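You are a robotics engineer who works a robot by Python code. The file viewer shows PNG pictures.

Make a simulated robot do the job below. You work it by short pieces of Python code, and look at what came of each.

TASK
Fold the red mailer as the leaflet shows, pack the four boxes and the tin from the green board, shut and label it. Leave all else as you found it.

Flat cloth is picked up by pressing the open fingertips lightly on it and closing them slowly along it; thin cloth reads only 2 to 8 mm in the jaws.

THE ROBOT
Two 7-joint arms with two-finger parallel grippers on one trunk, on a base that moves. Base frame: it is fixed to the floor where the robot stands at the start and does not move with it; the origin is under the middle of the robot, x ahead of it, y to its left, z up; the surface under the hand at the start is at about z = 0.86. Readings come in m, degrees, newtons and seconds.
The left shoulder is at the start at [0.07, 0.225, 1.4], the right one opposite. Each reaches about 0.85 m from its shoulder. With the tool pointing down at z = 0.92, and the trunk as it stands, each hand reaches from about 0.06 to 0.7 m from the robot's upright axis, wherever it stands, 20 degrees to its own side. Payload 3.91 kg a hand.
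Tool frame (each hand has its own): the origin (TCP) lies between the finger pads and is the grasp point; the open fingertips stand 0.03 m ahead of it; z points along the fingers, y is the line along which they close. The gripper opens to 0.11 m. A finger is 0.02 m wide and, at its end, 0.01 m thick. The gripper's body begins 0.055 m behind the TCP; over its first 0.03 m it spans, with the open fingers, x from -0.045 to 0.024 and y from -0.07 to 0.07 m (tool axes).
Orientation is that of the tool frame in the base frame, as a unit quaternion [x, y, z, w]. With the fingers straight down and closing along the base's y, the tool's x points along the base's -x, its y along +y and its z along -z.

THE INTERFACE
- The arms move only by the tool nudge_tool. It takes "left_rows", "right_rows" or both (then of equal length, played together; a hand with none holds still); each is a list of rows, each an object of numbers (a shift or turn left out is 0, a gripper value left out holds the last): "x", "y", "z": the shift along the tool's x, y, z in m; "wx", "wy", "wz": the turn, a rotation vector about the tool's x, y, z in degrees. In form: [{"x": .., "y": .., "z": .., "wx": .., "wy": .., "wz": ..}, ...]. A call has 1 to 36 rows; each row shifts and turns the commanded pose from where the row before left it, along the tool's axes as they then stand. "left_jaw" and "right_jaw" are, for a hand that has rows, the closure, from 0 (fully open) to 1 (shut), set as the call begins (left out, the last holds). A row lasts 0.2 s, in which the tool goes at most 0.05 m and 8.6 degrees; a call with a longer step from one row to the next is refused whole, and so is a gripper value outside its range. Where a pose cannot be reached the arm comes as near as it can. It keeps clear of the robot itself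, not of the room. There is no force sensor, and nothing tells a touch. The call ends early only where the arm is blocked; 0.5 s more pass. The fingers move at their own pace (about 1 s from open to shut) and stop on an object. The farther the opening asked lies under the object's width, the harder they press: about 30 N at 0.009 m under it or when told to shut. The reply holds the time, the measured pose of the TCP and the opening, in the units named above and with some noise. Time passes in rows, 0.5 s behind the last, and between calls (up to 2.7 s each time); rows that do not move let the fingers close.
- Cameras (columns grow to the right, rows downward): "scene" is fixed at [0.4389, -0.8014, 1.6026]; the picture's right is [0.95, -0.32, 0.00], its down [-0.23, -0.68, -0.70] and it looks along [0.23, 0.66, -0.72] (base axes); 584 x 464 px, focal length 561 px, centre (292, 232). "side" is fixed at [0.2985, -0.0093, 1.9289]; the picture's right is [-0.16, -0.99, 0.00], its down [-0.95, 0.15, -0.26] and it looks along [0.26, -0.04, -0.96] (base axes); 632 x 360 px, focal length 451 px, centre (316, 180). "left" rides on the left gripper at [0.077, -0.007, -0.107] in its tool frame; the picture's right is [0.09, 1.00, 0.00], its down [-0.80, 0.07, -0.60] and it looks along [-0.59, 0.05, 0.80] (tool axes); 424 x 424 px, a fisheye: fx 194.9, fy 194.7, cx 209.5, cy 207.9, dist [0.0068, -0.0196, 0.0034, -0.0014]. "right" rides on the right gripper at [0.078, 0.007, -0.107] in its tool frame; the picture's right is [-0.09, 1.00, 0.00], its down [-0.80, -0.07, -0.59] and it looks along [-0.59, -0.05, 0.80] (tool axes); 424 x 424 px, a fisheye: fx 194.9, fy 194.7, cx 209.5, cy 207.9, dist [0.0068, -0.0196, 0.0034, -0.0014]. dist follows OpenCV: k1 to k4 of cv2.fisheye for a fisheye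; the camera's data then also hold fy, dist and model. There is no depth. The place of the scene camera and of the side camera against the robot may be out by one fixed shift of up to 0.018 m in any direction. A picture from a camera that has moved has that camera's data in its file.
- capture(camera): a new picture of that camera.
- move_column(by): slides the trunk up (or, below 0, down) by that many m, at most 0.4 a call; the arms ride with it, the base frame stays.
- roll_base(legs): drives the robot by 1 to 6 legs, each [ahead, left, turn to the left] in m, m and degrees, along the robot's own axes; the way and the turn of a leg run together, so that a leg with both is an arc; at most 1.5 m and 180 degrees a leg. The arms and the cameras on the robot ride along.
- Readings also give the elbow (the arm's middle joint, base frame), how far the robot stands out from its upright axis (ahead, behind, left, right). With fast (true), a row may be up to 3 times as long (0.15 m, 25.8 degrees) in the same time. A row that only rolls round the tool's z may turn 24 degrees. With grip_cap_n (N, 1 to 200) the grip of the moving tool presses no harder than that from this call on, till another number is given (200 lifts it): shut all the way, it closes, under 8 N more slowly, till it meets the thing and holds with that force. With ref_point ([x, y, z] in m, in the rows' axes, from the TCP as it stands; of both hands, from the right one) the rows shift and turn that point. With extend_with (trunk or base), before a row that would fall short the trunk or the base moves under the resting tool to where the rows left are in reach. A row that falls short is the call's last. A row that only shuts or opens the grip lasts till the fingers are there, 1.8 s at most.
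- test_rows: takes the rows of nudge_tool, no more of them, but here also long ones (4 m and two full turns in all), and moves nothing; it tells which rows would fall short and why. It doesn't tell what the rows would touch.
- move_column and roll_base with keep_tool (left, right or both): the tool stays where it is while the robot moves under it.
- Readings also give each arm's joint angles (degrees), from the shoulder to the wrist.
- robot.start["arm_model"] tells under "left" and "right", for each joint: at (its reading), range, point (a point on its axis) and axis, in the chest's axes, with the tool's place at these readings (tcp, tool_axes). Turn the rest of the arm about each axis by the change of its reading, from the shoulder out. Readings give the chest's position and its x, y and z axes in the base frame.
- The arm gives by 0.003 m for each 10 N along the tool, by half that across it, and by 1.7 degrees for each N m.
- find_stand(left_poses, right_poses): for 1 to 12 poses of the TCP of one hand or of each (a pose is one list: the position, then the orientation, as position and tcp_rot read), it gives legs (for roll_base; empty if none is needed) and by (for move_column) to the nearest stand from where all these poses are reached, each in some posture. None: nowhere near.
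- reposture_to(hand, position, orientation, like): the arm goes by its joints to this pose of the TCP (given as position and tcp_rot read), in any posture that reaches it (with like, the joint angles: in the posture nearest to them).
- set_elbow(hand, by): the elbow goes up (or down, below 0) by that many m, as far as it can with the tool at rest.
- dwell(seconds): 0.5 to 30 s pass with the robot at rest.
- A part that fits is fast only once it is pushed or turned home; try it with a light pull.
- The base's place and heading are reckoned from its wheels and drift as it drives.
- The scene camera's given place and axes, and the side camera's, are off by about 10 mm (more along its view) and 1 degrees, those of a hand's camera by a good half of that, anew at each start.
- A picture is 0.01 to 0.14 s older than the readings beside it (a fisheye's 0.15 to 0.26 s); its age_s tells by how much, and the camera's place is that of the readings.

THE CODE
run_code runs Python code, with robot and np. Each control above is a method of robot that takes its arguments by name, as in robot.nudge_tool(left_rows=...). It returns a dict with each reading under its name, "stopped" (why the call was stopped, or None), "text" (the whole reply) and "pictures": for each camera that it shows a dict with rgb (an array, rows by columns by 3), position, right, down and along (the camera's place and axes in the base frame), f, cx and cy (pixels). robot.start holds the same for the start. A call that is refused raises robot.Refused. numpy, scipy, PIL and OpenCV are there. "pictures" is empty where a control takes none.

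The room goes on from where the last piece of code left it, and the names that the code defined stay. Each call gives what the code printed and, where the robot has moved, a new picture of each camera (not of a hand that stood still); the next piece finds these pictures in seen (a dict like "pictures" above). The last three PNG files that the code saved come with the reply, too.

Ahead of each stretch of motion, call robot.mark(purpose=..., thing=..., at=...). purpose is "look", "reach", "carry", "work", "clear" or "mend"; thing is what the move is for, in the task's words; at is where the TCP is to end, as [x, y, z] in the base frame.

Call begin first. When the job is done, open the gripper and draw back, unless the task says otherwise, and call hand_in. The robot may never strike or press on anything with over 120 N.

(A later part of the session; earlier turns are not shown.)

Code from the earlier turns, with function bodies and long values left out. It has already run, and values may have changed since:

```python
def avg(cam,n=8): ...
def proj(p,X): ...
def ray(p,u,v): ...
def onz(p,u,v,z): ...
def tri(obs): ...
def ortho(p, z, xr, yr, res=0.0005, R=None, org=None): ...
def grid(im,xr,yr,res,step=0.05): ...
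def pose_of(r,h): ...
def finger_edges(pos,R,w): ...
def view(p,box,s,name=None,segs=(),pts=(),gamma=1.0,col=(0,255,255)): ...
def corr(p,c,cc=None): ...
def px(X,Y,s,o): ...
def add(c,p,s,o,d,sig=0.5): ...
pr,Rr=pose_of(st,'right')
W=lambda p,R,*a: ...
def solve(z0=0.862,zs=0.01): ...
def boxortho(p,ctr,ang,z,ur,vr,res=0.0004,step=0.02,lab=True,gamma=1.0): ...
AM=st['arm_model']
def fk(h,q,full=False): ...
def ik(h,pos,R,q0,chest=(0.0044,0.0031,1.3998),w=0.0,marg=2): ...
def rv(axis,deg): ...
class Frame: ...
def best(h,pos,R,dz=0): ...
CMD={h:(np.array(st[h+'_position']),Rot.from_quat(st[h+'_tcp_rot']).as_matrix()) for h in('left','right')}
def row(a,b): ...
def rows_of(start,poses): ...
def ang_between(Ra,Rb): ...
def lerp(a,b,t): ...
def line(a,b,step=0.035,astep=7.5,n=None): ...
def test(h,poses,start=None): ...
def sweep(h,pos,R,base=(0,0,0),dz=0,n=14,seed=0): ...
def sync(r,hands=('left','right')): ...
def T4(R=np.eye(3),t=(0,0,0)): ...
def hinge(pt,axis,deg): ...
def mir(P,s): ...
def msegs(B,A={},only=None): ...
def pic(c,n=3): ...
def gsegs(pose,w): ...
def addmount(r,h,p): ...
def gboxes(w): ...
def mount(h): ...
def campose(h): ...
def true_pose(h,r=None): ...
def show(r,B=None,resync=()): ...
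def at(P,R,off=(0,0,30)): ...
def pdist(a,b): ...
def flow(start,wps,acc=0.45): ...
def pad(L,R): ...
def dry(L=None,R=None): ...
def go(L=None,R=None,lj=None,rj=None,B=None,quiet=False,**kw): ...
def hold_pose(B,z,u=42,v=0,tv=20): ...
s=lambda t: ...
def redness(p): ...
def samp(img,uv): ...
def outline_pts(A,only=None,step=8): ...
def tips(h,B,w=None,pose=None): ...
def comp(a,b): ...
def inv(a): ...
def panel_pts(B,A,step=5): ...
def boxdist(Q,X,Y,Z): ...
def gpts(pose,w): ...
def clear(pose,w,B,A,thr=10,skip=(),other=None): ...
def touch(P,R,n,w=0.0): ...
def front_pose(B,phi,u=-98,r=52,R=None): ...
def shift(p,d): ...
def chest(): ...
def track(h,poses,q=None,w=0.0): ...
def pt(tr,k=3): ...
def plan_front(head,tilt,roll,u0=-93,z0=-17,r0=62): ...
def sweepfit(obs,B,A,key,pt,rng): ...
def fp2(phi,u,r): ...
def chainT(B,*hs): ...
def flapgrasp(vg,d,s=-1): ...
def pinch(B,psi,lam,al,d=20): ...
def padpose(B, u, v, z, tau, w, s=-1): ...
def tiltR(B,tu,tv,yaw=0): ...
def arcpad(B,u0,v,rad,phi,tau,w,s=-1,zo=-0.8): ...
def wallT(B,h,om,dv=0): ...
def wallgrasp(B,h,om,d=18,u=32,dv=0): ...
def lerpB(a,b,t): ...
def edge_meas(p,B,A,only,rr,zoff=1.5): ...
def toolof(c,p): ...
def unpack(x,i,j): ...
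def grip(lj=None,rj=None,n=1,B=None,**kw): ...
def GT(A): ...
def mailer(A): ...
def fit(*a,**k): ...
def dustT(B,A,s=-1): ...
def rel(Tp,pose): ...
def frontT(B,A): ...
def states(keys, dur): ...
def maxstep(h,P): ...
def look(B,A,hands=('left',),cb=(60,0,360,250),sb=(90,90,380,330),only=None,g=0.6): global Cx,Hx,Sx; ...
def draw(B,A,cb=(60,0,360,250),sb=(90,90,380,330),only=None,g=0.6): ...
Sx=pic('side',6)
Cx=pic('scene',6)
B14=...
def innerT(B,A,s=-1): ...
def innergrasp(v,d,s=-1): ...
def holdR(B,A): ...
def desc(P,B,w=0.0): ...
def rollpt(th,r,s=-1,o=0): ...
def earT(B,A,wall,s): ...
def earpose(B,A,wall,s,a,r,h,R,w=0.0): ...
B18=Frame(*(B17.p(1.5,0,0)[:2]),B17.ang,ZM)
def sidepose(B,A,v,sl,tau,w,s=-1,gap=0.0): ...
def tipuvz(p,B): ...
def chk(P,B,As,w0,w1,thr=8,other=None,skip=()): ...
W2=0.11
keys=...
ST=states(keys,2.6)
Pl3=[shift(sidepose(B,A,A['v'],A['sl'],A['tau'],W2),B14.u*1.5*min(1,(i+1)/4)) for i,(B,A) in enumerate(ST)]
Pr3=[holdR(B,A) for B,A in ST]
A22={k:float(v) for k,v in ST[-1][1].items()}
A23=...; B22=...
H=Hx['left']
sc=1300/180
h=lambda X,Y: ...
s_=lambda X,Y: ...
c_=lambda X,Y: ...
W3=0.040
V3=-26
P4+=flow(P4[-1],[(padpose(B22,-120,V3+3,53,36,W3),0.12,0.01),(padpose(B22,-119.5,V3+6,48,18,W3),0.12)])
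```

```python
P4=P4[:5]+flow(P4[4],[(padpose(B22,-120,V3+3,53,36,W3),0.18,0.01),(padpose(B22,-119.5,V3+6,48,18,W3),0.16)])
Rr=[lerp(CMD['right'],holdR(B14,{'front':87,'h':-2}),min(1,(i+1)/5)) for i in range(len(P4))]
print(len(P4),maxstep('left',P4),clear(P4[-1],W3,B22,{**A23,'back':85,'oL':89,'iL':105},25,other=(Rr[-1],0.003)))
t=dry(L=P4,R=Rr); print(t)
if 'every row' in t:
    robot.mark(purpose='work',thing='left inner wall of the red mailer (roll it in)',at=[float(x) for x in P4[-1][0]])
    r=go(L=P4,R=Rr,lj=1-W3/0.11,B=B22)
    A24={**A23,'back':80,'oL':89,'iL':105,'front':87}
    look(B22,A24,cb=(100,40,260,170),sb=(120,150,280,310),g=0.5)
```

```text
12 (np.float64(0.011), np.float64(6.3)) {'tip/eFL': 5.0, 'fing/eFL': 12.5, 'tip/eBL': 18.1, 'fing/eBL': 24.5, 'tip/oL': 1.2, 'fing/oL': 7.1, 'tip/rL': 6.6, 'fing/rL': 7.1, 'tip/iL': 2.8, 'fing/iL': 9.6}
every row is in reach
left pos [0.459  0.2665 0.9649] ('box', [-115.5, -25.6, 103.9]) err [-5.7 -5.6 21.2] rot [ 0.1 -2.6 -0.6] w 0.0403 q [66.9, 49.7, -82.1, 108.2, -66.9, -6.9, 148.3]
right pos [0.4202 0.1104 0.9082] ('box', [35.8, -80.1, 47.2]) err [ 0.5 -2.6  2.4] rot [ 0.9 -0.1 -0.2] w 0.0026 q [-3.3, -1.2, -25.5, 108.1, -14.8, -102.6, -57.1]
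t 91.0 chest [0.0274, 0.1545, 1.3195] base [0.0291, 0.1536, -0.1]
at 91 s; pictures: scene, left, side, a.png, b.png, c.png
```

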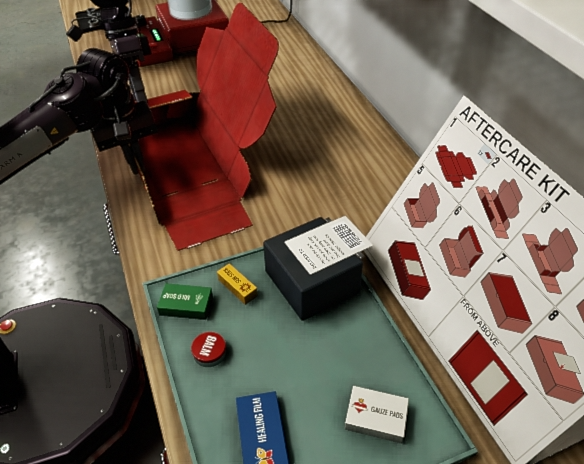

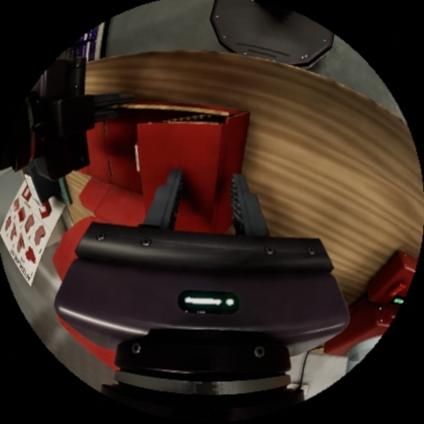

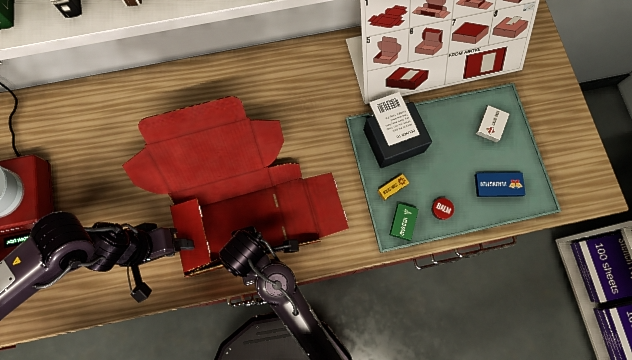

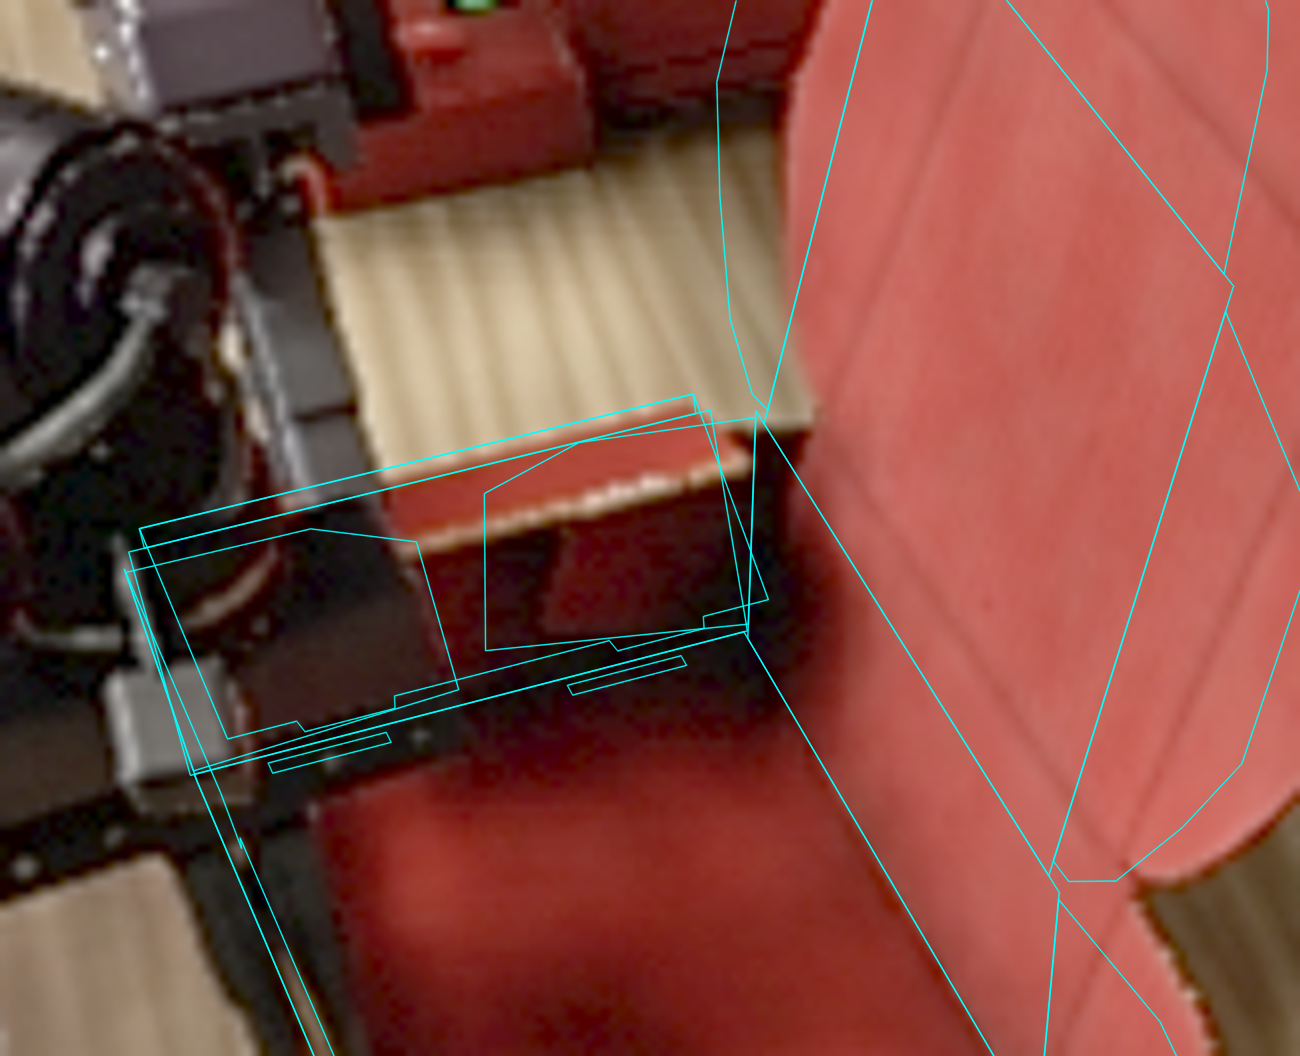

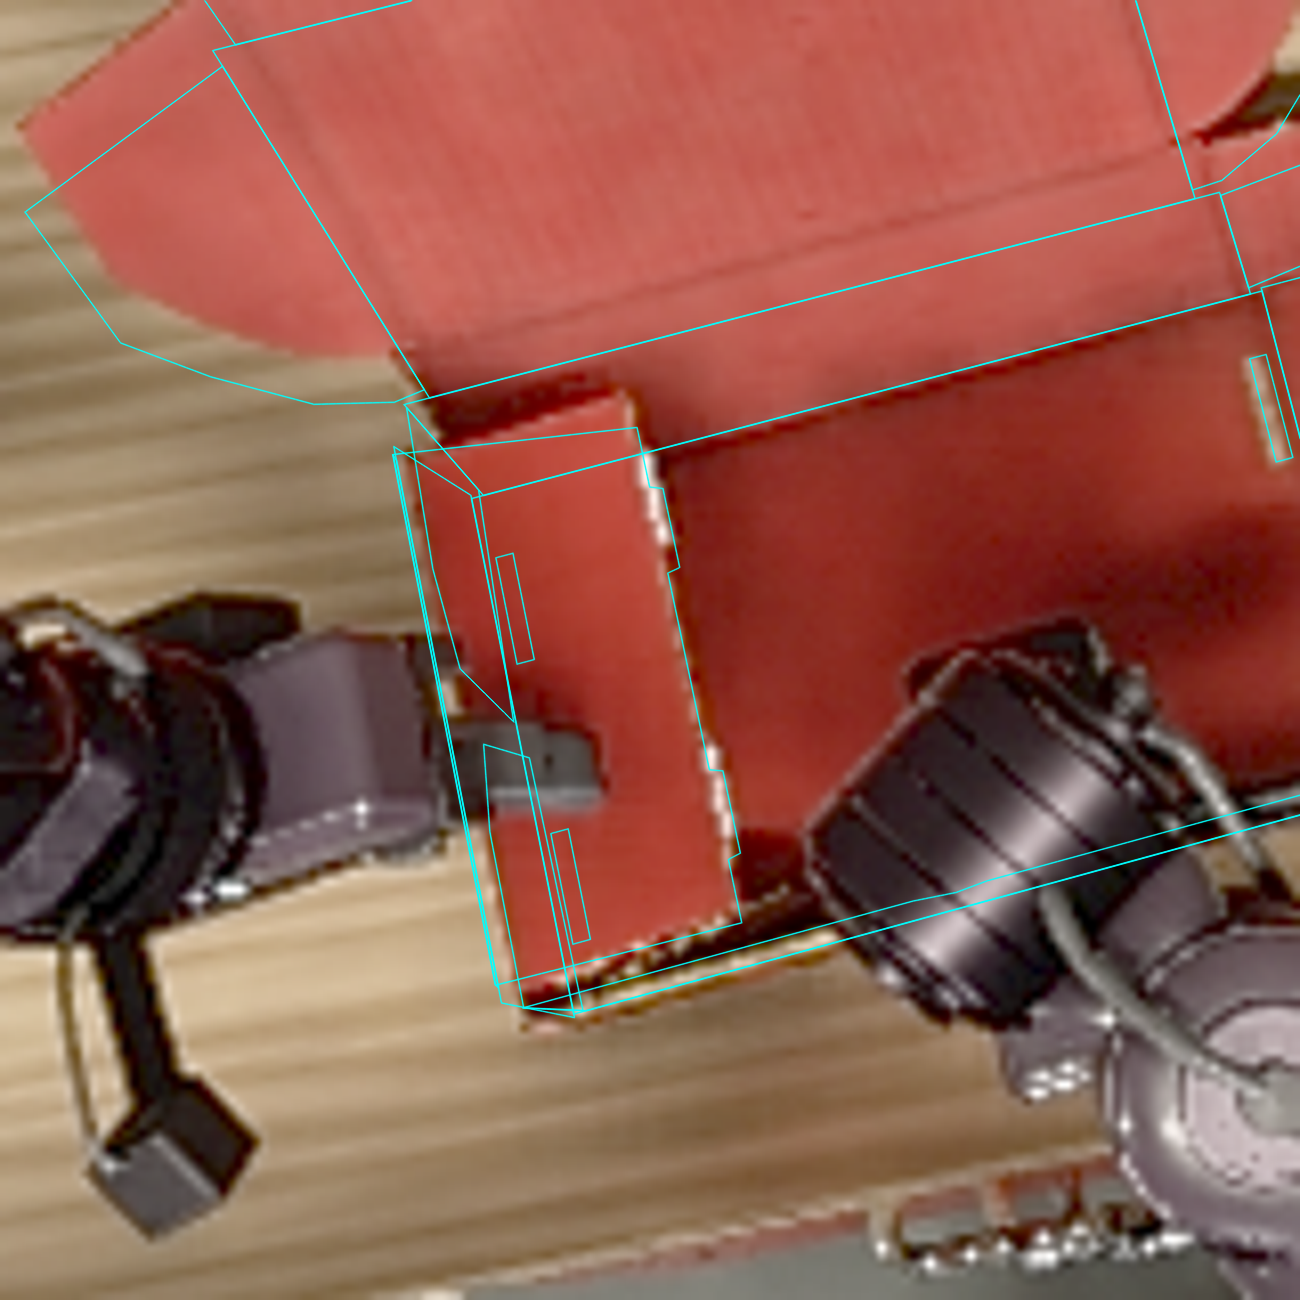

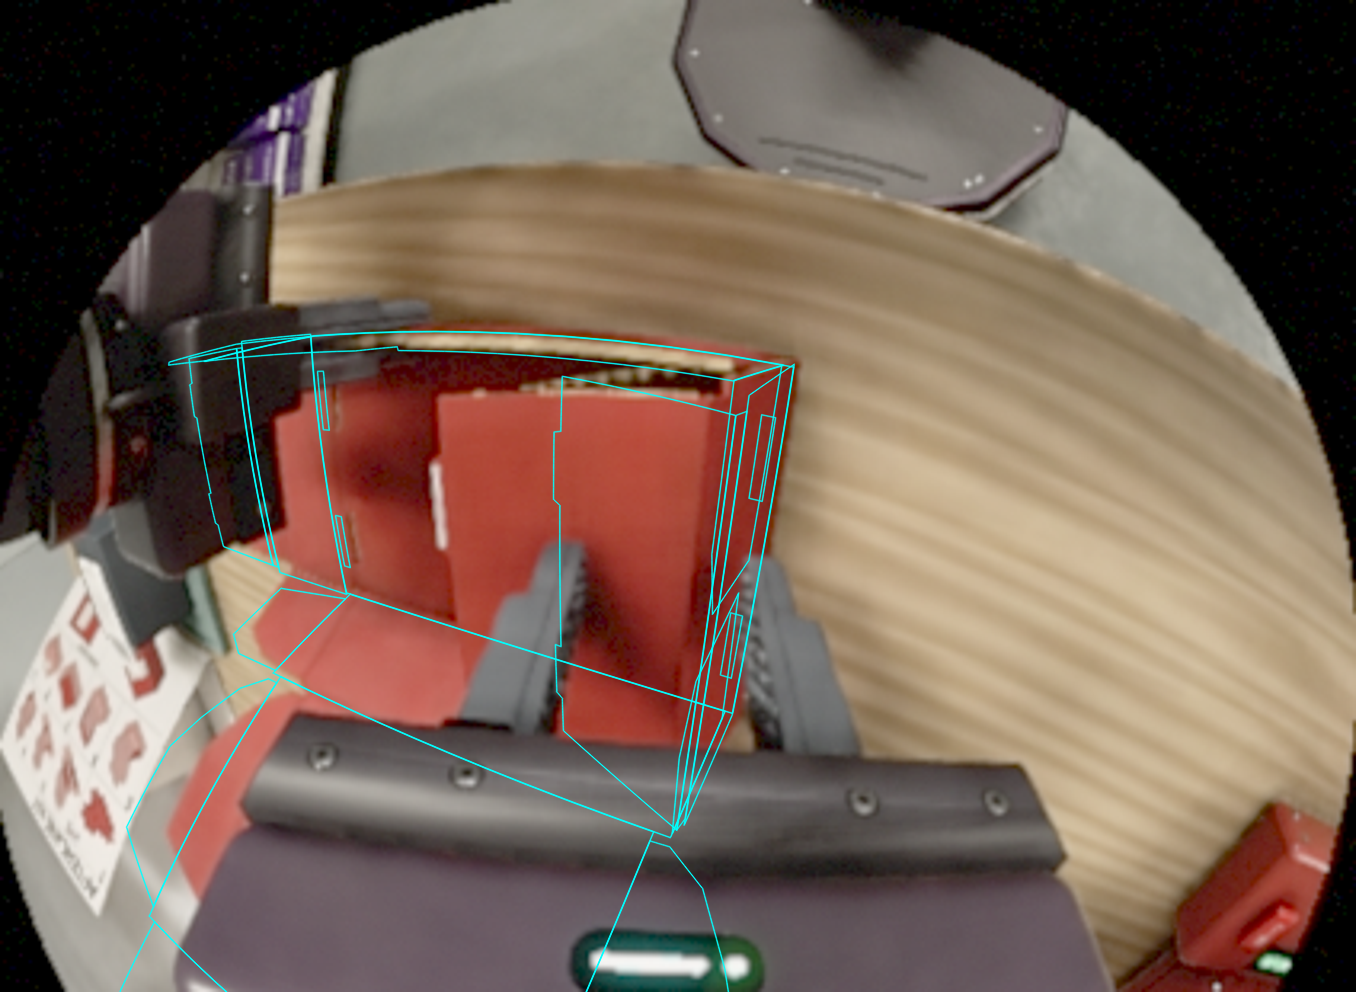

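```python
H=Hx['left']; HR=pic('right')
view(H,(110,85,270,245),8,'a.png',gamma=0.42); view(Sx,(160,180,250,285),12,'b.png',gamma=0.42); view(Cx,(120,70,220,150),13,'c.png',gamma=0.38)
print(tips('left',B22).round(1))
```

```text
[[ -77.5  -15.9   86.1]
 [ -77.7  -35.9   86.1]
 [ -86.   -15.8   82.9]
 [ -86.2  -35.8   82.9]
 [-123.7  -15.4   68.7]
 [-123.9  -35.4   68.7]
 [-132.1  -15.3   65.6]
 [-132.3  -35.3   65.5]]
at 91 s; pictures: a.png, b.png, c.png
```

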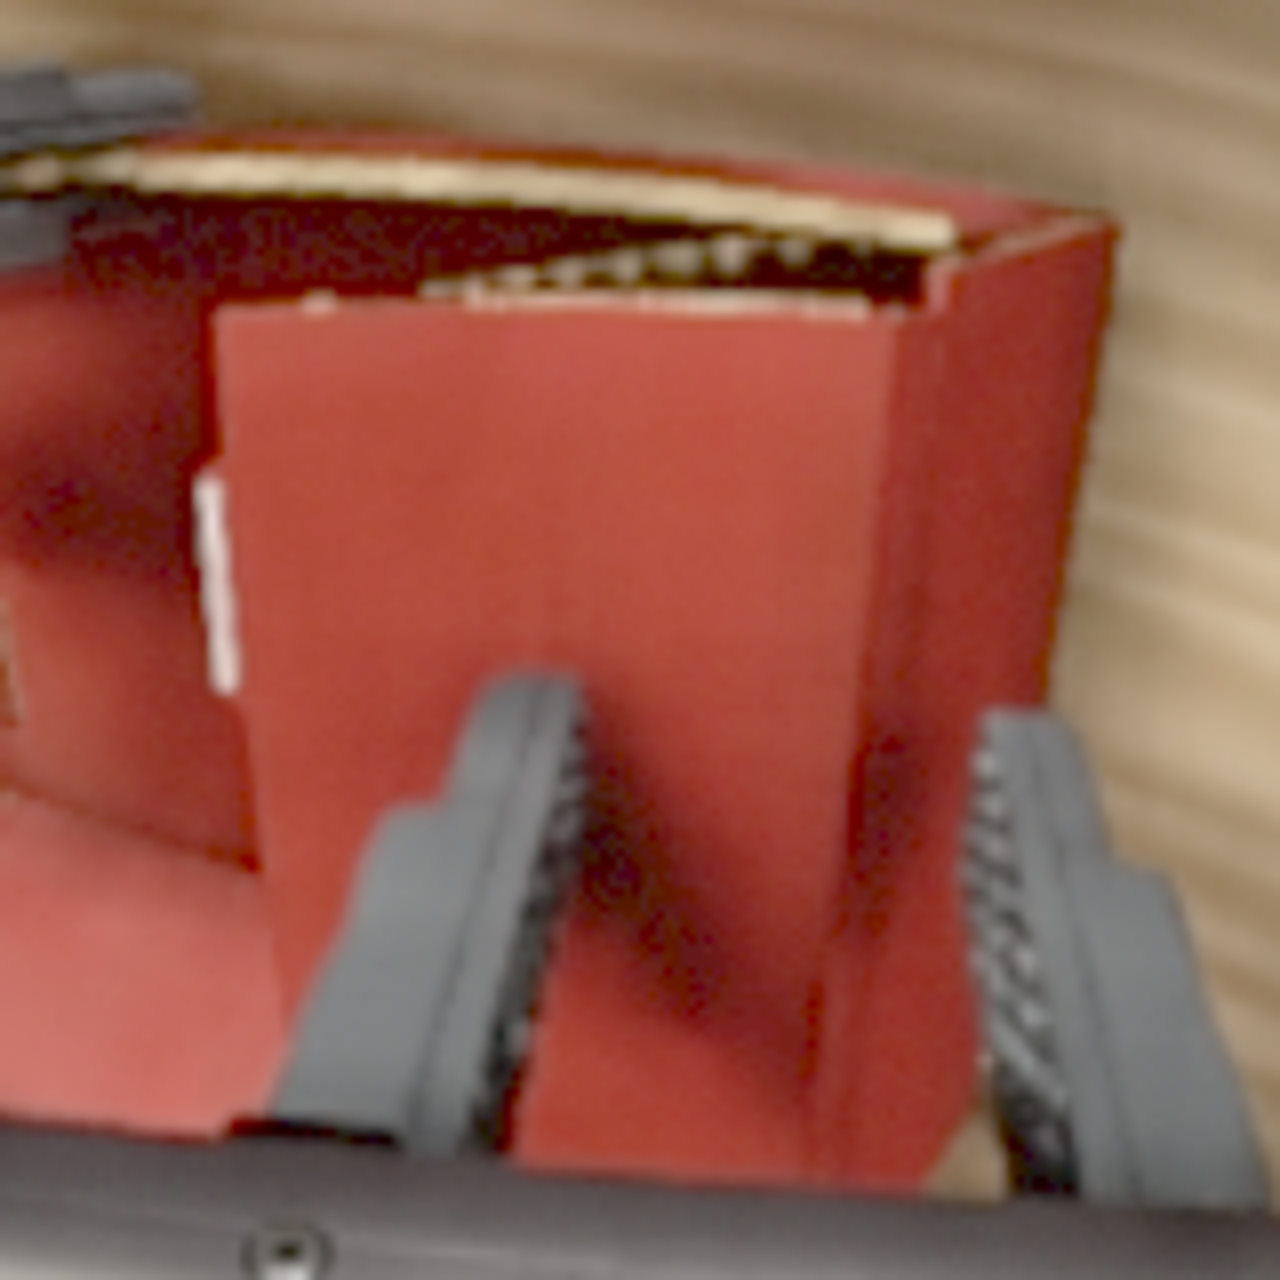

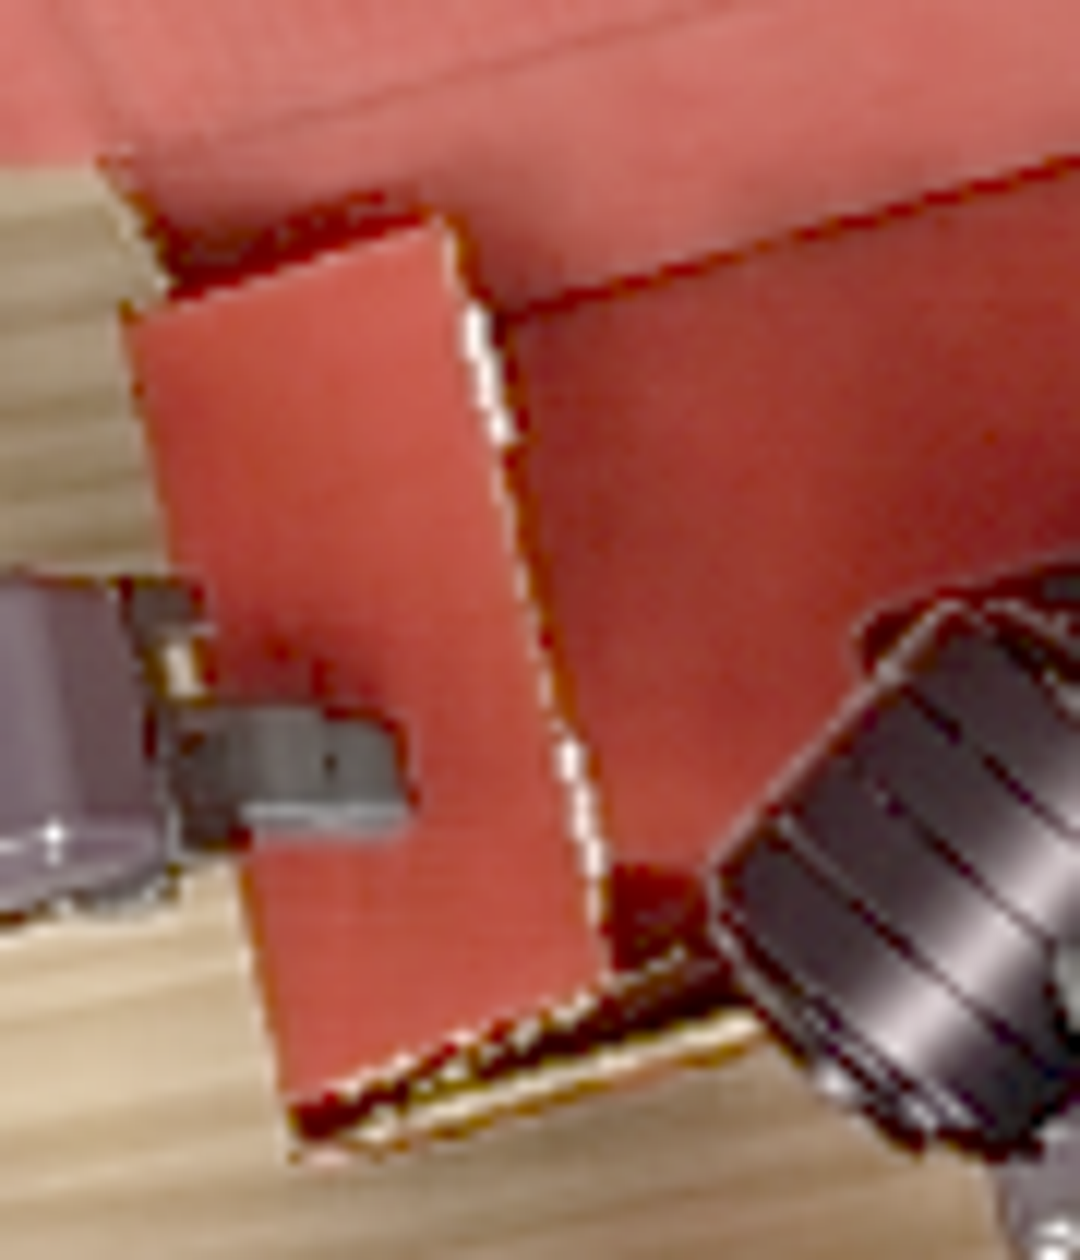

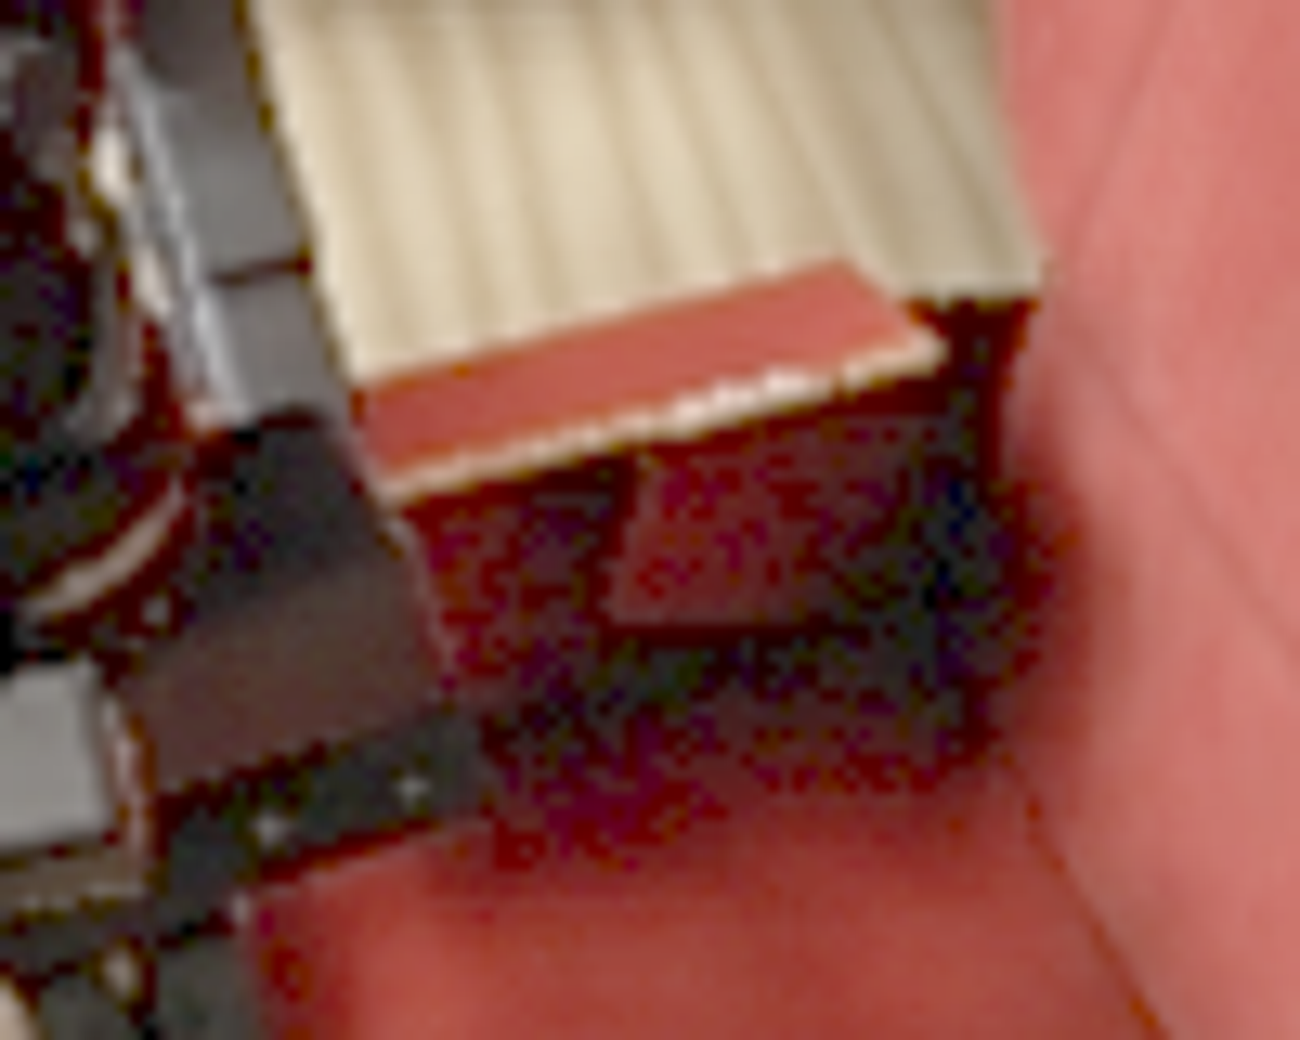

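```python
def cornerpose(B,vc,z,tau,psi,w,uw=-120.5,s=-1):
    """outer pad's tip edge against the left wall (face at uw), yawed by psi toward the front corner"""
    p=np.radians(psi)
    uc=uw-10*np.sin(p) if vc-10*np.cos(p)>-77 else uw-(vc+77)*np.tan(p)
    R=rv([0,0,1],psi)@B.R(0,tau)
    return at(B.p(uc,vc,z),R,(0,w*500,30))
c0=cornerpose(B22,-22,60,34,0,W3); c1=cornerpose(B22,-45,60,39,20,W3); c2=cornerpose(B22,-66,60,40,38,W3); c3=cornerpose(B22,-76,60,40,45,W3)
P5=flow(CMD['left'],[(c0,0.15,0.01),(c1,0.16,0.01),(c2,0.16,0.005),(c3,0.1)])
A25={**A23,'front':87,'oL':89,'rL':10,'iL':62,'eFL':90,'eBL':92,'back':65}
for p in P5: print(tips('left',B22,W3,p)[[2,3,4,5]].round(0).tolist(),clear(p,W3,B22,A25,4,other=(CMD['right'],0.003)))
pt(track('left',P5),2); print(dry(L=P5))
# the later deep phase
d1=cornerpose(B22,-79.5,52,15,45,W3); d2=cornerpose(B22,-79.5,33,4,45,W3)
pt(track('left',P5+line(c3,d1)+line(d1,d2))[len(P5):],1)
```

```text
[[-82.0, -10.0, 64.0], [-82.0, -30.0, 64.0], [-120.0, -10.0, 50.0], [-120.0, -30.0, 50.0]] {'tip/oL': 0.8, 'tip/iL': -0.4, 'fing/iL': 0.2}
[[-84.0, -11.0, 71.0], [-84.0, -31.0, 71.0], [-120.0, -11.0, 54.0], [-120.0, -31.0, 54.0]] {'tip/oL': 1.3, 'tip/iL': -3.3}
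[[-86.0, -12.0, 78.0], [-86.0, -32.0, 78.0], [-120.0, -12.0, 57.0], [-120.0, -32.0, 57.0]] {'tip/oL': 2.0, 'tip/iL': -2.6}
[[-88.0, -14.0, 83.0], [-88.0, -34.0, 83.0], [-121.0, -15.0, 60.0], [-120.0, -35.0, 60.0]] {'tip/oL': 1.8, 'tip/iL': -2.0}
[[-91.0, -17.0, 83.0], [-88.0, -37.0, 83.0], [-123.0, -21.0, 60.0], [-120.0, -41.0, 60.0]] {'tip/oL': 1.6, 'tip/iL': -0.9}
[[-94.0, -20.0, 84.0], [-89.0, -40.0, 84.0], [-125.0, -27.0, 60.0], [-120.0, -47.0, 60.0]] {'tip/oL': 1.8, 'tip/iL': 0.5}
[[-97.0, -24.0, 85.0], [-91.0, -43.0, 85.0], [-127.0, -34.0, 60.0], [-120.0, -53.0, 60.0]] {'tip/oL': 2.1, 'tip/iL': 1.3}
[[-100.0, -28.0, 85.0], [-92.0, -46.0, 85.0], [-128.0, -40.0, 60.0], [-120.0, -59.0, 60.0]] {'tip/oL': 2.5, 'tip/iL': 2.3}
[[-103.0, -32.0, 85.0], [-93.0, -49.0, 85.0], [-130.0, -47.0, 60.0], [-120.0, -64.0, 60.0]] {'tip/oL': 2.9, 'tip/iL': 2.9}
[[-107.0, -36.0, 86.0], [-95.0, -53.0, 86.0], [-132.0, -54.0, 60.0], [-120.0, -70.0, 60.0]] {'tip/oL': 1.4, 'tip/iL': 3.6}
[[-108.0, -41.0, 86.0], [-96.0, -56.0, 86.0], [-132.0, -60.0, 60.0], [-119.0, -75.0, 60.0]] {'tip/oL': 1.9, 'tip/iL': 3.6}
[[-107.0, -44.0, 86.0], [-94.0, -59.0, 86.0], [-130.0, -65.0, 60.0], [-117.0, -80.0, 60.0]] {'tip/front': 2.8, 'tip/eFL': 2.3, 'tip/oL': 1.6, 'tip/iL': 3.5}
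[[-107.0, -47.0, 86.0], [-93.0, -61.0, 86.0], [-129.0, -69.0, 60.0], [-114.0, -83.0, 60.0]] {'tip/front': 3.2, 'tip/eFL': 2.8, 'tip/oL': 2.2, 'tip/iL': 3.3}
   [65, 48, -83, 104, -64, -7, 146] 0.0 0.0
   [61, 55, -81, 106, -56, 0, 140] 0.0 0.0
   [56, 62, -80, 112, -47, -2, 144] 0.0 0.0
   [52, 67, -80, 119, -37, -8, 151] 0.0 0.0
   [48, 70, -80, 125, -30, -18, 157] 0.0 0.0
   [44, 71, -82, 130, -23, -29, 162] 0.0 0.0
   [42, 70, -82, 132, -20, -36, 164] 0.0 0.0
   [42, 70, -82, 132, -20, -36, 164] 0.0 0.0
every row is in reach
   [27, 62, -58, 130, -42, -40, 171] 0.0 0.0
   [7, 38, -26, 125, -76, -51, 171] 0.0 0.0
   [7, 32, -23, 121, -83, -54, 171] 7.0 3.6
   [10, 32, -26, 118, -83, -54, 171] 15.7 8.0
   [12, 32, -30, 114, -83, -54, 171] 21.3 10.8
   [16, 31, -34, 109, -83, -53, 171] 27.1 13.4
   [16, 31, -34, 109, -83, -53, 171] 27.1 13.4
at 91 s; pictures: scene, side
```

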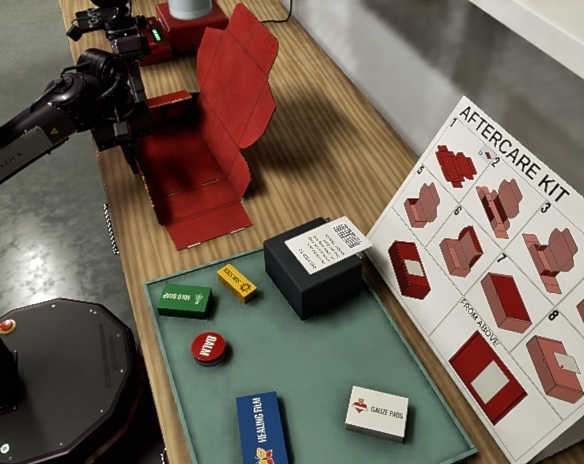

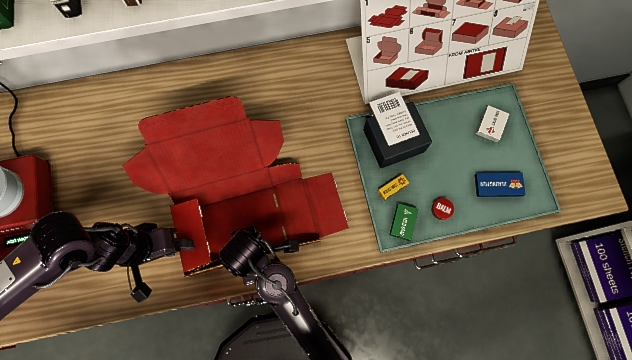

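```python
for psi in (45,38):
    for tau in (28,22,16):
        d1=cornerpose(B22,-79.5,50,tau,psi,0.024)
        P=P5+line(c3,d1,astep=5)
        print(psi,tau,dry(L=P)[:150].replace('\n',' '), np.round(track('left',P)[-1][0]).tolist())
def backT(B,A): return chainT(B,GT(A),hinge((0,76,0),(1,0,0),A['back']))
def earpinch(B,A,u,h,inc,flip=False):
    o,M=earT(B,A,'B',1); i=np.radians(inc)
    z=np.array([-np.cos(i),-np.sin(i),0]); x=np.array([np.sin(i),-np.cos(i),0])*(-1 if flip else 1); R=M@np.stack([x,np.cross(z,x),z],1)
    return at(o+M@np.array([u,76+h,0])/1000,R)
A25.update(eBR=-8,lid=-10,dR=-4)
for inc in (35,45,55):
    for bk in (65,88):
        Ax={**A25,'back':bk}; g=earpinch(B22,Ax,126,32,inc)
        tr=track('right',line(CMD['right'],g))
        print(inc,bk,np.round(tr[-1][0]).tolist(),round(tr[-1][1],1),round(tr[-1][2],1),clear(g,0.03,B22,Ax,14), np.round(g[0]-g[1][:,2]*0.2,3))
```

```text
45 28 every row is in reach [11.0, 48.0, -36.0, 126.0, -64.0, -47.0, 171.0]
45 22 every row is in reach [5.0, 32.0, -22.0, 122.0, -83.0, -55.0, 171.0]
45 16 left hand would fall short: row 17, 18 (row 17: joint 5, 7 at its end (1 is at the shoulder); short by 0.002 m and 5.0 degrees; another posture of the [8.0, 32.0, -25.0, 119.0, -83.0, -54.0, 171.0]
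38 28 every row is in reach [28.0, 57.0, -55.0, 126.0, -56.0, -37.0, 171.0]
38 22 every row is in reach [12.0, 37.0, -29.0, 121.0, -83.0, -47.0, 171.0]
38 16 left hand would fall short: row 17, 18 (row 17: joint 5, 7 at its end (1 is at the shoulder); short by 0.002 m and 4.0 degrees; another posture of the [16.0, 38.0, -33.0, 118.0, -83.0, -46.0, 171.0]
35 65 [59.0, 2.0, 51.0, 7.0, -0.0, -102.0, -104.0] 13.1 3.5 {'tip/table': 10.8, 'cam/table': -2.5} [ 0.698 -0.139  0.998]
35 88 [45.0, -13.0, 46.0, 45.0, 15.0, -111.0, -136.0] 0.0 0.0 {} [ 0.637 -0.145  1.024]
45 65 [61.0, 0.0, 41.0, 7.0, -0.0, -101.0, -102.0] 8.5 2.3 {'box/dR': 3.1, 'tip/table': 11.8} [ 0.705 -0.113  1.027]
45 88 [40.0, -17.0, 40.0, 56.0, 4.0, -109.0, -123.0] 0.0 0.0 {'box/dR': 3.1} [ 0.632 -0.12   1.055]
55 65 [62.0, -2.0, 32.0, 7.0, -0.0, -100.0, -101.0] 4.4 1.2 {'carr/dR': 12.9, 'body/dR': -0.5, 'box/dR': -11.9, 'wrist/dR': 4.7, 'tip/table': 12.9} [ 0.709 -0.082  1.052]
55 88 [37.0, -18.0, 35.0, 62.0, -14.0, -108.0, -105.0] 0.0 0.0 {'carr/dR': 12.9, 'body/dR': -0.5, 'box/dR': -11.9, 'wrist/dR': 4.7} [ 0.625 -0.09   1.081]
at 91 s; pictures: scene, side
```

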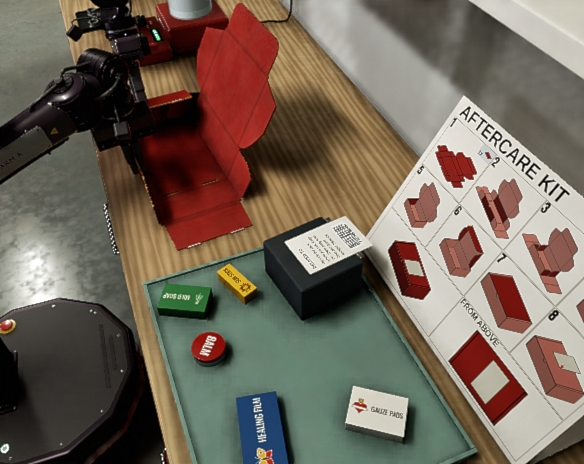

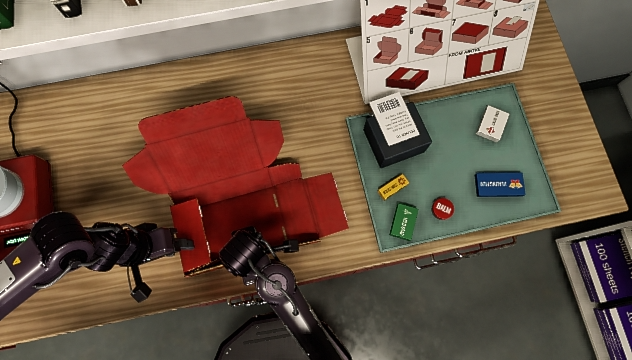

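```python
for a,inc in ((25,42),(35,42),(35,48),(45,50)):
    for bk in (65,88):
        Ax={**A25,'back':bk,'eBR':a}; g=earpinch(B22,Ax,128,32,inc)
        tr=track('right',line(CMD['right'],g))
        print(a,inc,bk,np.round(tr[-1][0]).tolist(),round(tr[-1][1],1),round(tr[-1][2],1),clear(g,0.04,B22,Ax,14), np.round(g[0]-g[1][:,2]*0.2,3))
```

```text
25 42 65 [36.0, -20.0, 38.0, 65.0, 9.0, -106.0, -88.0] 0.0 0.0 {} [ 0.608 -0.117  1.062]
25 42 88 [34.0, -22.0, 33.0, 70.0, 77.0, -102.0, -166.0] 0.0 0.0 {} [ 0.529 -0.126  1.05 ]
35 42 65 [30.0, -22.0, 30.0, 73.0, 21.0, -102.0, -89.0] 0.0 0.0 {} [ 0.582 -0.104  1.074]
35 42 88 [31.0, -22.0, 30.0, 75.0, 83.0, -103.0, -164.0] 9.9 4.2 {} [ 0.5   -0.112  1.05 ]
35 48 65 [30.0, -21.0, 29.0, 72.0, 2.0, -103.0, -70.0] 0.0 0.0 {} [ 0.596 -0.089  1.085]
35 48 88 [29.0, -22.0, 24.0, 77.0, 83.0, -99.0, -158.0] 7.6 3.0 {} [ 0.509 -0.097  1.067]
45 50 65 [25.0, -21.0, 21.0, 78.0, 3.0, -100.0, -59.0] 0.0 0.0 {} [ 0.58  -0.067  1.098]
45 50 88 [25.0, -22.0, 16.0, 83.0, 83.0, -96.0, -144.0] 15.7 6.4 {} [ 0.489 -0.076  1.073]
at 91 s; pictures: none, as the robot has not moved
```

```python
def back_off(p,d): return (p[0]-p[1][:,2]*d/1000,p[1])
for a,inc in ((20,42),(14,42),(25,45)):
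    g=earpinch(B22,{**A25,'back':66,'eBR':a},128,34,inc)
    up1=back_off(CMD['right'],62); pre=back_off(g,70)
    P6=flow(CMD['right'],[(up1,0.18,0.03),(pre,0.22,0.03),(g,0.12)])
    P7=[earpinch(B22,{**A25,'back':b,'eBR':a},128,34,inc) for b in np.linspace(66,88,6)[1:]]
    print(a,inc,len(P6),dry(R=P6+P7)[:300]); pt(track('right',P6+P7),4)
```

```text
20 42 12 right hand would fall short: row 5, 6, 7, 8, 9, 10 (row 5: the arm would meet the robot's body; short by 0.014 m and 3.0 degrees; another posture of the arm reaches the last pose; with extend_with the robot looks for a place from which the rows are in reach)
   [-2, -3, -25, 108, -15, -106, -58] 0.0 0.0
   [10, -18, 2, 100, 0, -114, -83] 0.2 0.1
   [40, -17, 41, 66, 0, -114, -86] 2.3 0.5
   [37, -22, 44, 65, -1, -106, -88] 0.0 0.0
   [33, -22, 33, 71, 61, -104, -154] 0.0 0.0
   [33, -22, 33, 71, 61, -104, -154] 0.0 0.0
14 42 12 right hand would fall short: row 5, 6, 7, 8, 9, 14 (row 5: the arm would meet the robot's body; short by 0.035 m and 7.0 degrees; another posture of the arm reaches the last pose; with extend_with the robot looks for a place from which the rows are in reach)
   [-2, -3, -25, 108, -15, -106, -58] 0.0 0.0
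   [11, -18, 3, 99, 0, -114, -85] 1.9 0.8
   [44, -14, 43, 57, 0, -114, -90] 4.5 0.7
   [40, -19, 45, 58, -1, -108, -92] 0.0 0.0
   [33, -22, 36, 71, 42, -105, -142] 0.0 0.0
   [33, -22, 36, 71, 42, -105, -142] 0.0 0.0
25 45 12 right hand would fall short: row 5, 6, 7, 8, 9, 11 (row 5: the arm would meet the robot's body; short by 0.006 m and 1.0 degrees; another posture of the arm reaches the last pose; with extend_with the robot looks for a place from which the rows are in reach)
   [-2, -3, -25, 108, -15, -106, -58] 0.0 0.0
   [10, -19, 2, 101, -7, -114, -75] 0.0 0.0
   [37, -18, 35, 72, 3, -114, -82] 0.0 0.0
   [33, -22, 38, 70, 2, -105, -85] 0.0 0.0
   [32, -22, 29, 72, 74, -102, -161] 0.0 0.0
   [32, -22, 29, 72, 74, -102, -161] 0.0 0.0
at 91 s; pictures: scene, side
```

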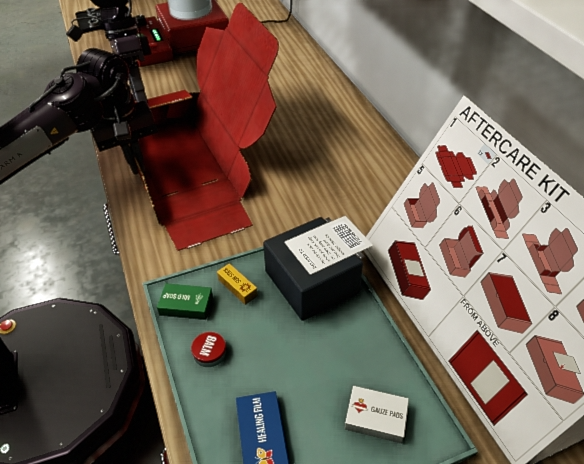

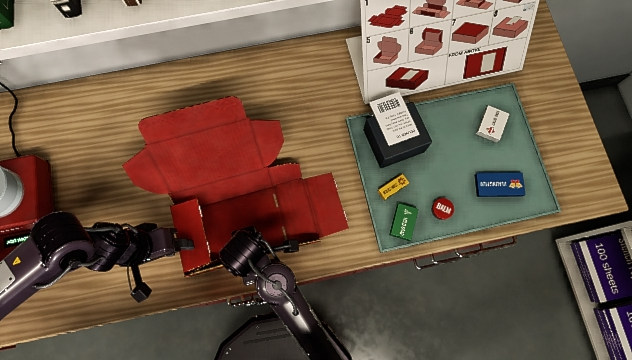

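```python
for a,inc in ((20,42),(10,40),(0,38)):
    g=earpinch(B22,{**A25,'back':66,'eBR':a},128,34,inc); pre=back_off(g,70)
    P7=[earpinch(B22,{**A25,'back':b,'eBR':a},128,34,inc) for b in np.linspace(66,88,6)[1:]]
    for seed in ([60,45,80,65,50,-25,-100],[60,45,80,65,-30,-40,-30],[60,30,70,60,0,-60,-60]):
        tr=track('right',[pre]*2+line(pre,g)+P7,np.array(seed,float))
        print(a,inc,[ (np.round(t[0]).astype(int).tolist(),round(t[1],1)) for t in (tr[1],tr[-6],tr[-1])])
```

```text
20 42 [([63, 0, 20, 16, 83, -114, -160], np.float64(8.7)), ([53, -9, 27, 31, 80, -106, -155], np.float64(0.0)), ([35, -17, 28, 63, 82, -108, -171], np.float64(0.0))]
20 42 [([58, 4, 71, 16, -83, -114, -11], np.float64(8.7)), ([50, -6, 64, 31, -80, -106, -16], np.float64(0.0)), ([46, -22, 80, 60, -83, -108, -42], np.float64(4.4))]
20 42 [([58, 4, 71, 16, -83, -114, -11], np.float64(8.7)), ([50, -6, 64, 31, -80, -106, -16], np.float64(0.0)), ([46, -22, 80, 60, -83, -108, -42], np.float64(4.4))]
10 40 [([70, 4, 39, 3, 63, -100, -150], np.float64(0.0)), ([64, -2, 45, 8, 64, -93, -151], np.float64(0.0)), ([39, -14, 28, 54, 74, -112, -171], np.float64(0.0))]
10 40 [([59, 9, 62, 9, -63, -105, -36], np.float64(0.0)), ([54, 3, 56, 13, -64, -97, -36], np.float64(0.0)), ([50, -18, 84, 50, -81, -114, -49], np.float64(0.0))]
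10 40 [([57, 0, 69, 25, -56, -114, -44], np.float64(0.0)), ([51, -4, 62, 26, -56, -106, -44], np.float64(0.0)), ([49, -18, 84, 50, -81, -114, -50], np.float64(0.0))]
0 38 [([70, -12, 146, 3, -83, 114, 11], np.float64(48.8)), ([66, -17, 146, 3, -83, 114, 15], np.float64(58.1)), ([67, -17, 146, 3, -83, 114, 6], np.float64(42.0))]
0 38 [([64, 7, 49, 7, 0, -104, -100], np.float64(2.5)), ([59, 6, 52, 3, -23, -97, -79], np.float64(0.0)), ([56, 12, 31, 3, -83, -66, -41], np.float64(2.4))]
0 38 [([64, 7, 49, 7, 0, -104, -100], np.float64(2.5)), ([59, 6, 52, 3, -23, -97, -79], np.float64(0.0)), ([56, 12, 31, 3, -83, -66, -41], np.float64(2.4))]
at 91 s; pictures: none, as the robot has not moved
```

```python
def allik(h,pose,n=24,seed=0):
    rng=np.random.default_rng(seed); lo,hi=np.array(AM[h]['range']).T; out=[]
    for i in range(n):
        q0=lo+(hi-lo)*(0.15+0.7*rng.random(7)); q,e,er=ik(h,pose[0],pose[1],q0,chest(),w=3.0,marg=0.5)
        if e<0.5 and er<0.3 and not any(np.abs(q-o[1]).max()<12 for o in out): out.append((np.min(np.minimum(q-lo,hi-q)),q))
    return sorted(out,key=lambda t:-t[0])
for a,inc,fl in ((20,42,False),(10,40,False),(20,30,True),(30,33,True)):
    for bk in (66,88):
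        Ax={**A25,'back':bk,'eBR':a}; g=earpinch(B22,Ax,128,34,inc,fl)
        print(a,inc,fl,bk,[(round(m),np.round(q).astype(int).tolist()) for m,q in allik('right',g,12)[:3]],clear(g,0.04,B22,Ax,14))
```

```text
20 42 False 66 [(36, [77, 30, -111, 54, -43, 47, 61]), (5, [39, -18, 38, 60, 12, -107, -95]), (4, [39, -19, 45, 60, -6, -107, -80])] {}
20 42 False 88 [(46, [61, 47, -87, 77, -38, 23, 44]), (37, [53, 45, -72, 75, -47, 18, 36]), (1, [33, -22, 33, 71, 61, -104, -154])] {}
10 40 False 66 [(20, [79, 23, -127, 44, -22, 66, 69]), (6, [46, -14, 50, 46, -8, -109, -86])] {}
10 40 False 88 [(38, [64, 41, -88, 65, -46, 34, 32]), (1, [35, -22, 41, 68, 29, -107, -135]), (1, [45, -22, 75, 60, -60, -110, -68])] {}
20 30 True 66 [(31, [75, 36, -116, 60, -17, 51, -105]), (7, [42, -16, 42, 53, 46, -108, 52]), (3, [41, -20, 48, 59, 24, -107, 69])] {}
20 30 True 88 [(39, [60, 48, -93, 74, -21, 35, -133]), (1, [38, -22, 48, 66, 60, -108, 17])] {}
30 33 True 66 [(44, [72, 42, -103, 70, -31, 34, -108]), (38, [62, 41, -84, 67, -46, 28, -120]), (31, [78, 41, -116, 72, -19, 36, -99])] {}
30 33 True 88 [(41, [51, 52, -81, 84, -23, 19, -131]), (34, [40, 50, -64, 82, -33, 16, -138])] {}
at 91 s; pictures: none, as the robot has not moved
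```

```python
AE,INC=20,42
g6=earpinch(B22,{**A25,'back':66,'eBR':AE},128,34,INC); pre6=back_off(g6,70)
up1=back_off(CMD['right'],70); up1=shift(up1,B22.u*25)
qa=track('right',line(CMD['right'],up1))[-1][0]
qb=ik('right',*pre6,np.array([72,35,-100,60,-45,42,55.]),chest(),w=2.0)[0]; print(np.round(qa),np.round(qb))
for t in np.linspace(0,1,11):
    p,R,pts=fk('right',qa+(qb-qa)*t,True); pose=(p+chest(),R)
    print(round(t,1),tipuvz(pose,B22),np.round(R[:,2]@B22.M,2),'elbow',np.round(pts[3]+chest(),2),clear(pose,0.07,B22,A25,15,other=(c3,W3)))
tr=track('right',line(pre6,g6)+[earpinch(B22,{**A25,'back':b,'eBR':AE},128,34,INC) for b in np.linspace(66,88,6)[1:]],qb); pt(tr,2)
# Cartesian alternatives: which posture does the robot's own solver drift into?
mid=at(B22.p(120,-50,120),tiltR(B22,-45,15,90))
for name,Pq in (('via inward tilt',flow(CMD['right'],[(back_off(CMD['right'],62),0.18,0.03),(mid,0.22,0.03),(pre6,0.22,0.03),(g6,0.12)])),):
    print(name,len(Pq),np.round(mid[1].T@B22.M,2).tolist(),dry(R=Pq)[:260])
```

```text
[  -1.   -4.  -22.  116.  -11. -114.  -65.] [  85.   35. -116.   57.  -45.   53.   61.]
0.0 [ 60. -79.  85.] [-0.01  0.05 -1.  ] elbow [ 0.11 -0.04  1.02] {}
0.1 [  1.  -4. 100.] [-0.05  0.34 -0.94] elbow [ 0.15 -0.06  1.02] {}
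0.2 [-63.  44. 115.] [-0.18  0.54 -0.82] elbow [ 0.19 -0.08  1.04] {'tip/iL': -2.9, 'fing/iL': 9.6}
0.3 [-120.   67.  117.] [-0.33  0.62 -0.71] elbow [ 0.23 -0.1   1.05] {'tip/eBL': 9.1, 'tip/rL': 12.9, 'tip/iL': 7.8, 'body/oth_fing4': 26.8, 'body/oth_body6': 16.7, 'box/oth_body6': 23.1, 'wrist/oth_body6': 22.8, 'wrist2/oth_body6': 23.0}
0.4 [-156.   72.  102.] [-0.49  0.59 -0.65] elbow [ 0.27 -0.12  1.08] {'body/oth_tip3': 25.3, 'body/oth_fing4': 17.3, 'body/oth_carr5': 25.5, 'body/oth_body6': 20.4, 'box/oth_body6': 11.7, 'wrist/oth_body6': 6.9, 'wrist2/oth_body6': 11.2}
0.5 [-163.   69.   74.] [-0.6   0.49 -0.63] elbow [ 0.3  -0.13  1.11] {'fing/eBL': 14.6, 'fing/oL': 2.8, 'fing/rL': -0.4, 'carr/rL': 14.2, 'fing/iL': -0.4, 'carr/iL': 4.1, 'body/iL': -2.7, 'carr/oth_tip3': 27.7, 'body/oth_tip3': 11.4, 'carr/oth_fing4': 28.7, 'body/oth_fing4': 7.3, 'wrist/oth_fing4': 27.4, 'box/oth_body6': 26.4, 'wrist/oth_body6': 24.0, 'wrist2/oth_body6': 11.3}
0.6 [-136.   67.   42.] [-0.66  0.36 -0.66] elbow [ 0.32 -0.15  1.14] {'tip/back': 9.8, 'fing/back': 12.5, 'tip/lid': 14.1, 'fing/lid': 12.9, 'fing/eFL': 12.4, 'tip/eBL': -0.7, 'fing/eBL': -5.9, 'tip/dL': 4.4, 'fing/dL': 6.6, 'tip/oL': -2.5, 'fing/oL': -3.7, 'fing/rL': 12.8, 'fing/iL': 5.9, 'carr/iL': -1.8, 'body/iL': -23.0, 'body/oth_tip3': 21.5, 'tip/table': 13.7}
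0.7 [-79.  70.  19.] [-0.68  0.22 -0.7 ] elbow [ 0.34 -0.17  1.18] {'tip/base': 0.1, 'fing/base': 11.6, 'tip/back': -1.4, 'fing/back': -6.8, 'cam/back': 7.9, 'tip/lid': 7.3, 'fing/lid': -2.4, 'carr/lid': 11.1, 'body/lid': 4.7, 'body/iL': 13.4, 'tip/table': -2.1, 'fing/table': 11.6}
0.8 [-1. 76. 15.] [-0.67  0.1  -0.73] elbow [ 0.35 -0.19  1.21] {'tip/base': 3.8, 'tip/back': 11.6, 'fing/back': -0.1, 'carr/back': 2.9, 'body/back': 3.0, 'fing/lid': -5.8, 'carr/lid': -4.1, 'body/lid': -9.0, 'cam/eBR': 9.8, 'body/dR': 5.0, 'tip/table': 4.1}
0.9 [87. 84. 37.] [-0.67  0.01 -0.74] elbow [ 0.35 -0.21  1.25] {'fing/back': 13.2, 'fing/lid': 10.5, 'fing/eBR': 9.5, 'fing/dR': -3.9, 'carr/dR': -3.3, 'body/dR': -7.1}
1.0 [176.  88.  83.] [-0.7  -0.04 -0.71] elbow [ 0.35 -0.23  1.29] {}
   [82, 33, -114, 56, -42, 51, 62] 0.0 0.0
   [78, 34, -111, 61, -37, 43, 62] 0.0 0.0
   [76, 41, -109, 71, -30, 34, 59] 0.0 0.0
   [74, 47, -108, 79, -23, 27, 55] 0.0 0.0
   [74, 47, -108, 79, -23, 27, 55] 0.0 0.0
via inward tilt 16 [[0.71, 0.1, -0.7], [-0.1, -0.97, -0.23], [-0.7, 0.23, -0.68]] right hand would fall short: row 7, 8, 9, 10, 11, 12, 13, 15 (row 7: the arm would meet the robot's body; short by 0.017 m and 7.0 degrees; another posture of the arm reaches the last pose; with extend_with the robot looks for a place from which the rows are i
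at 91 s; pictures: scene, side
```

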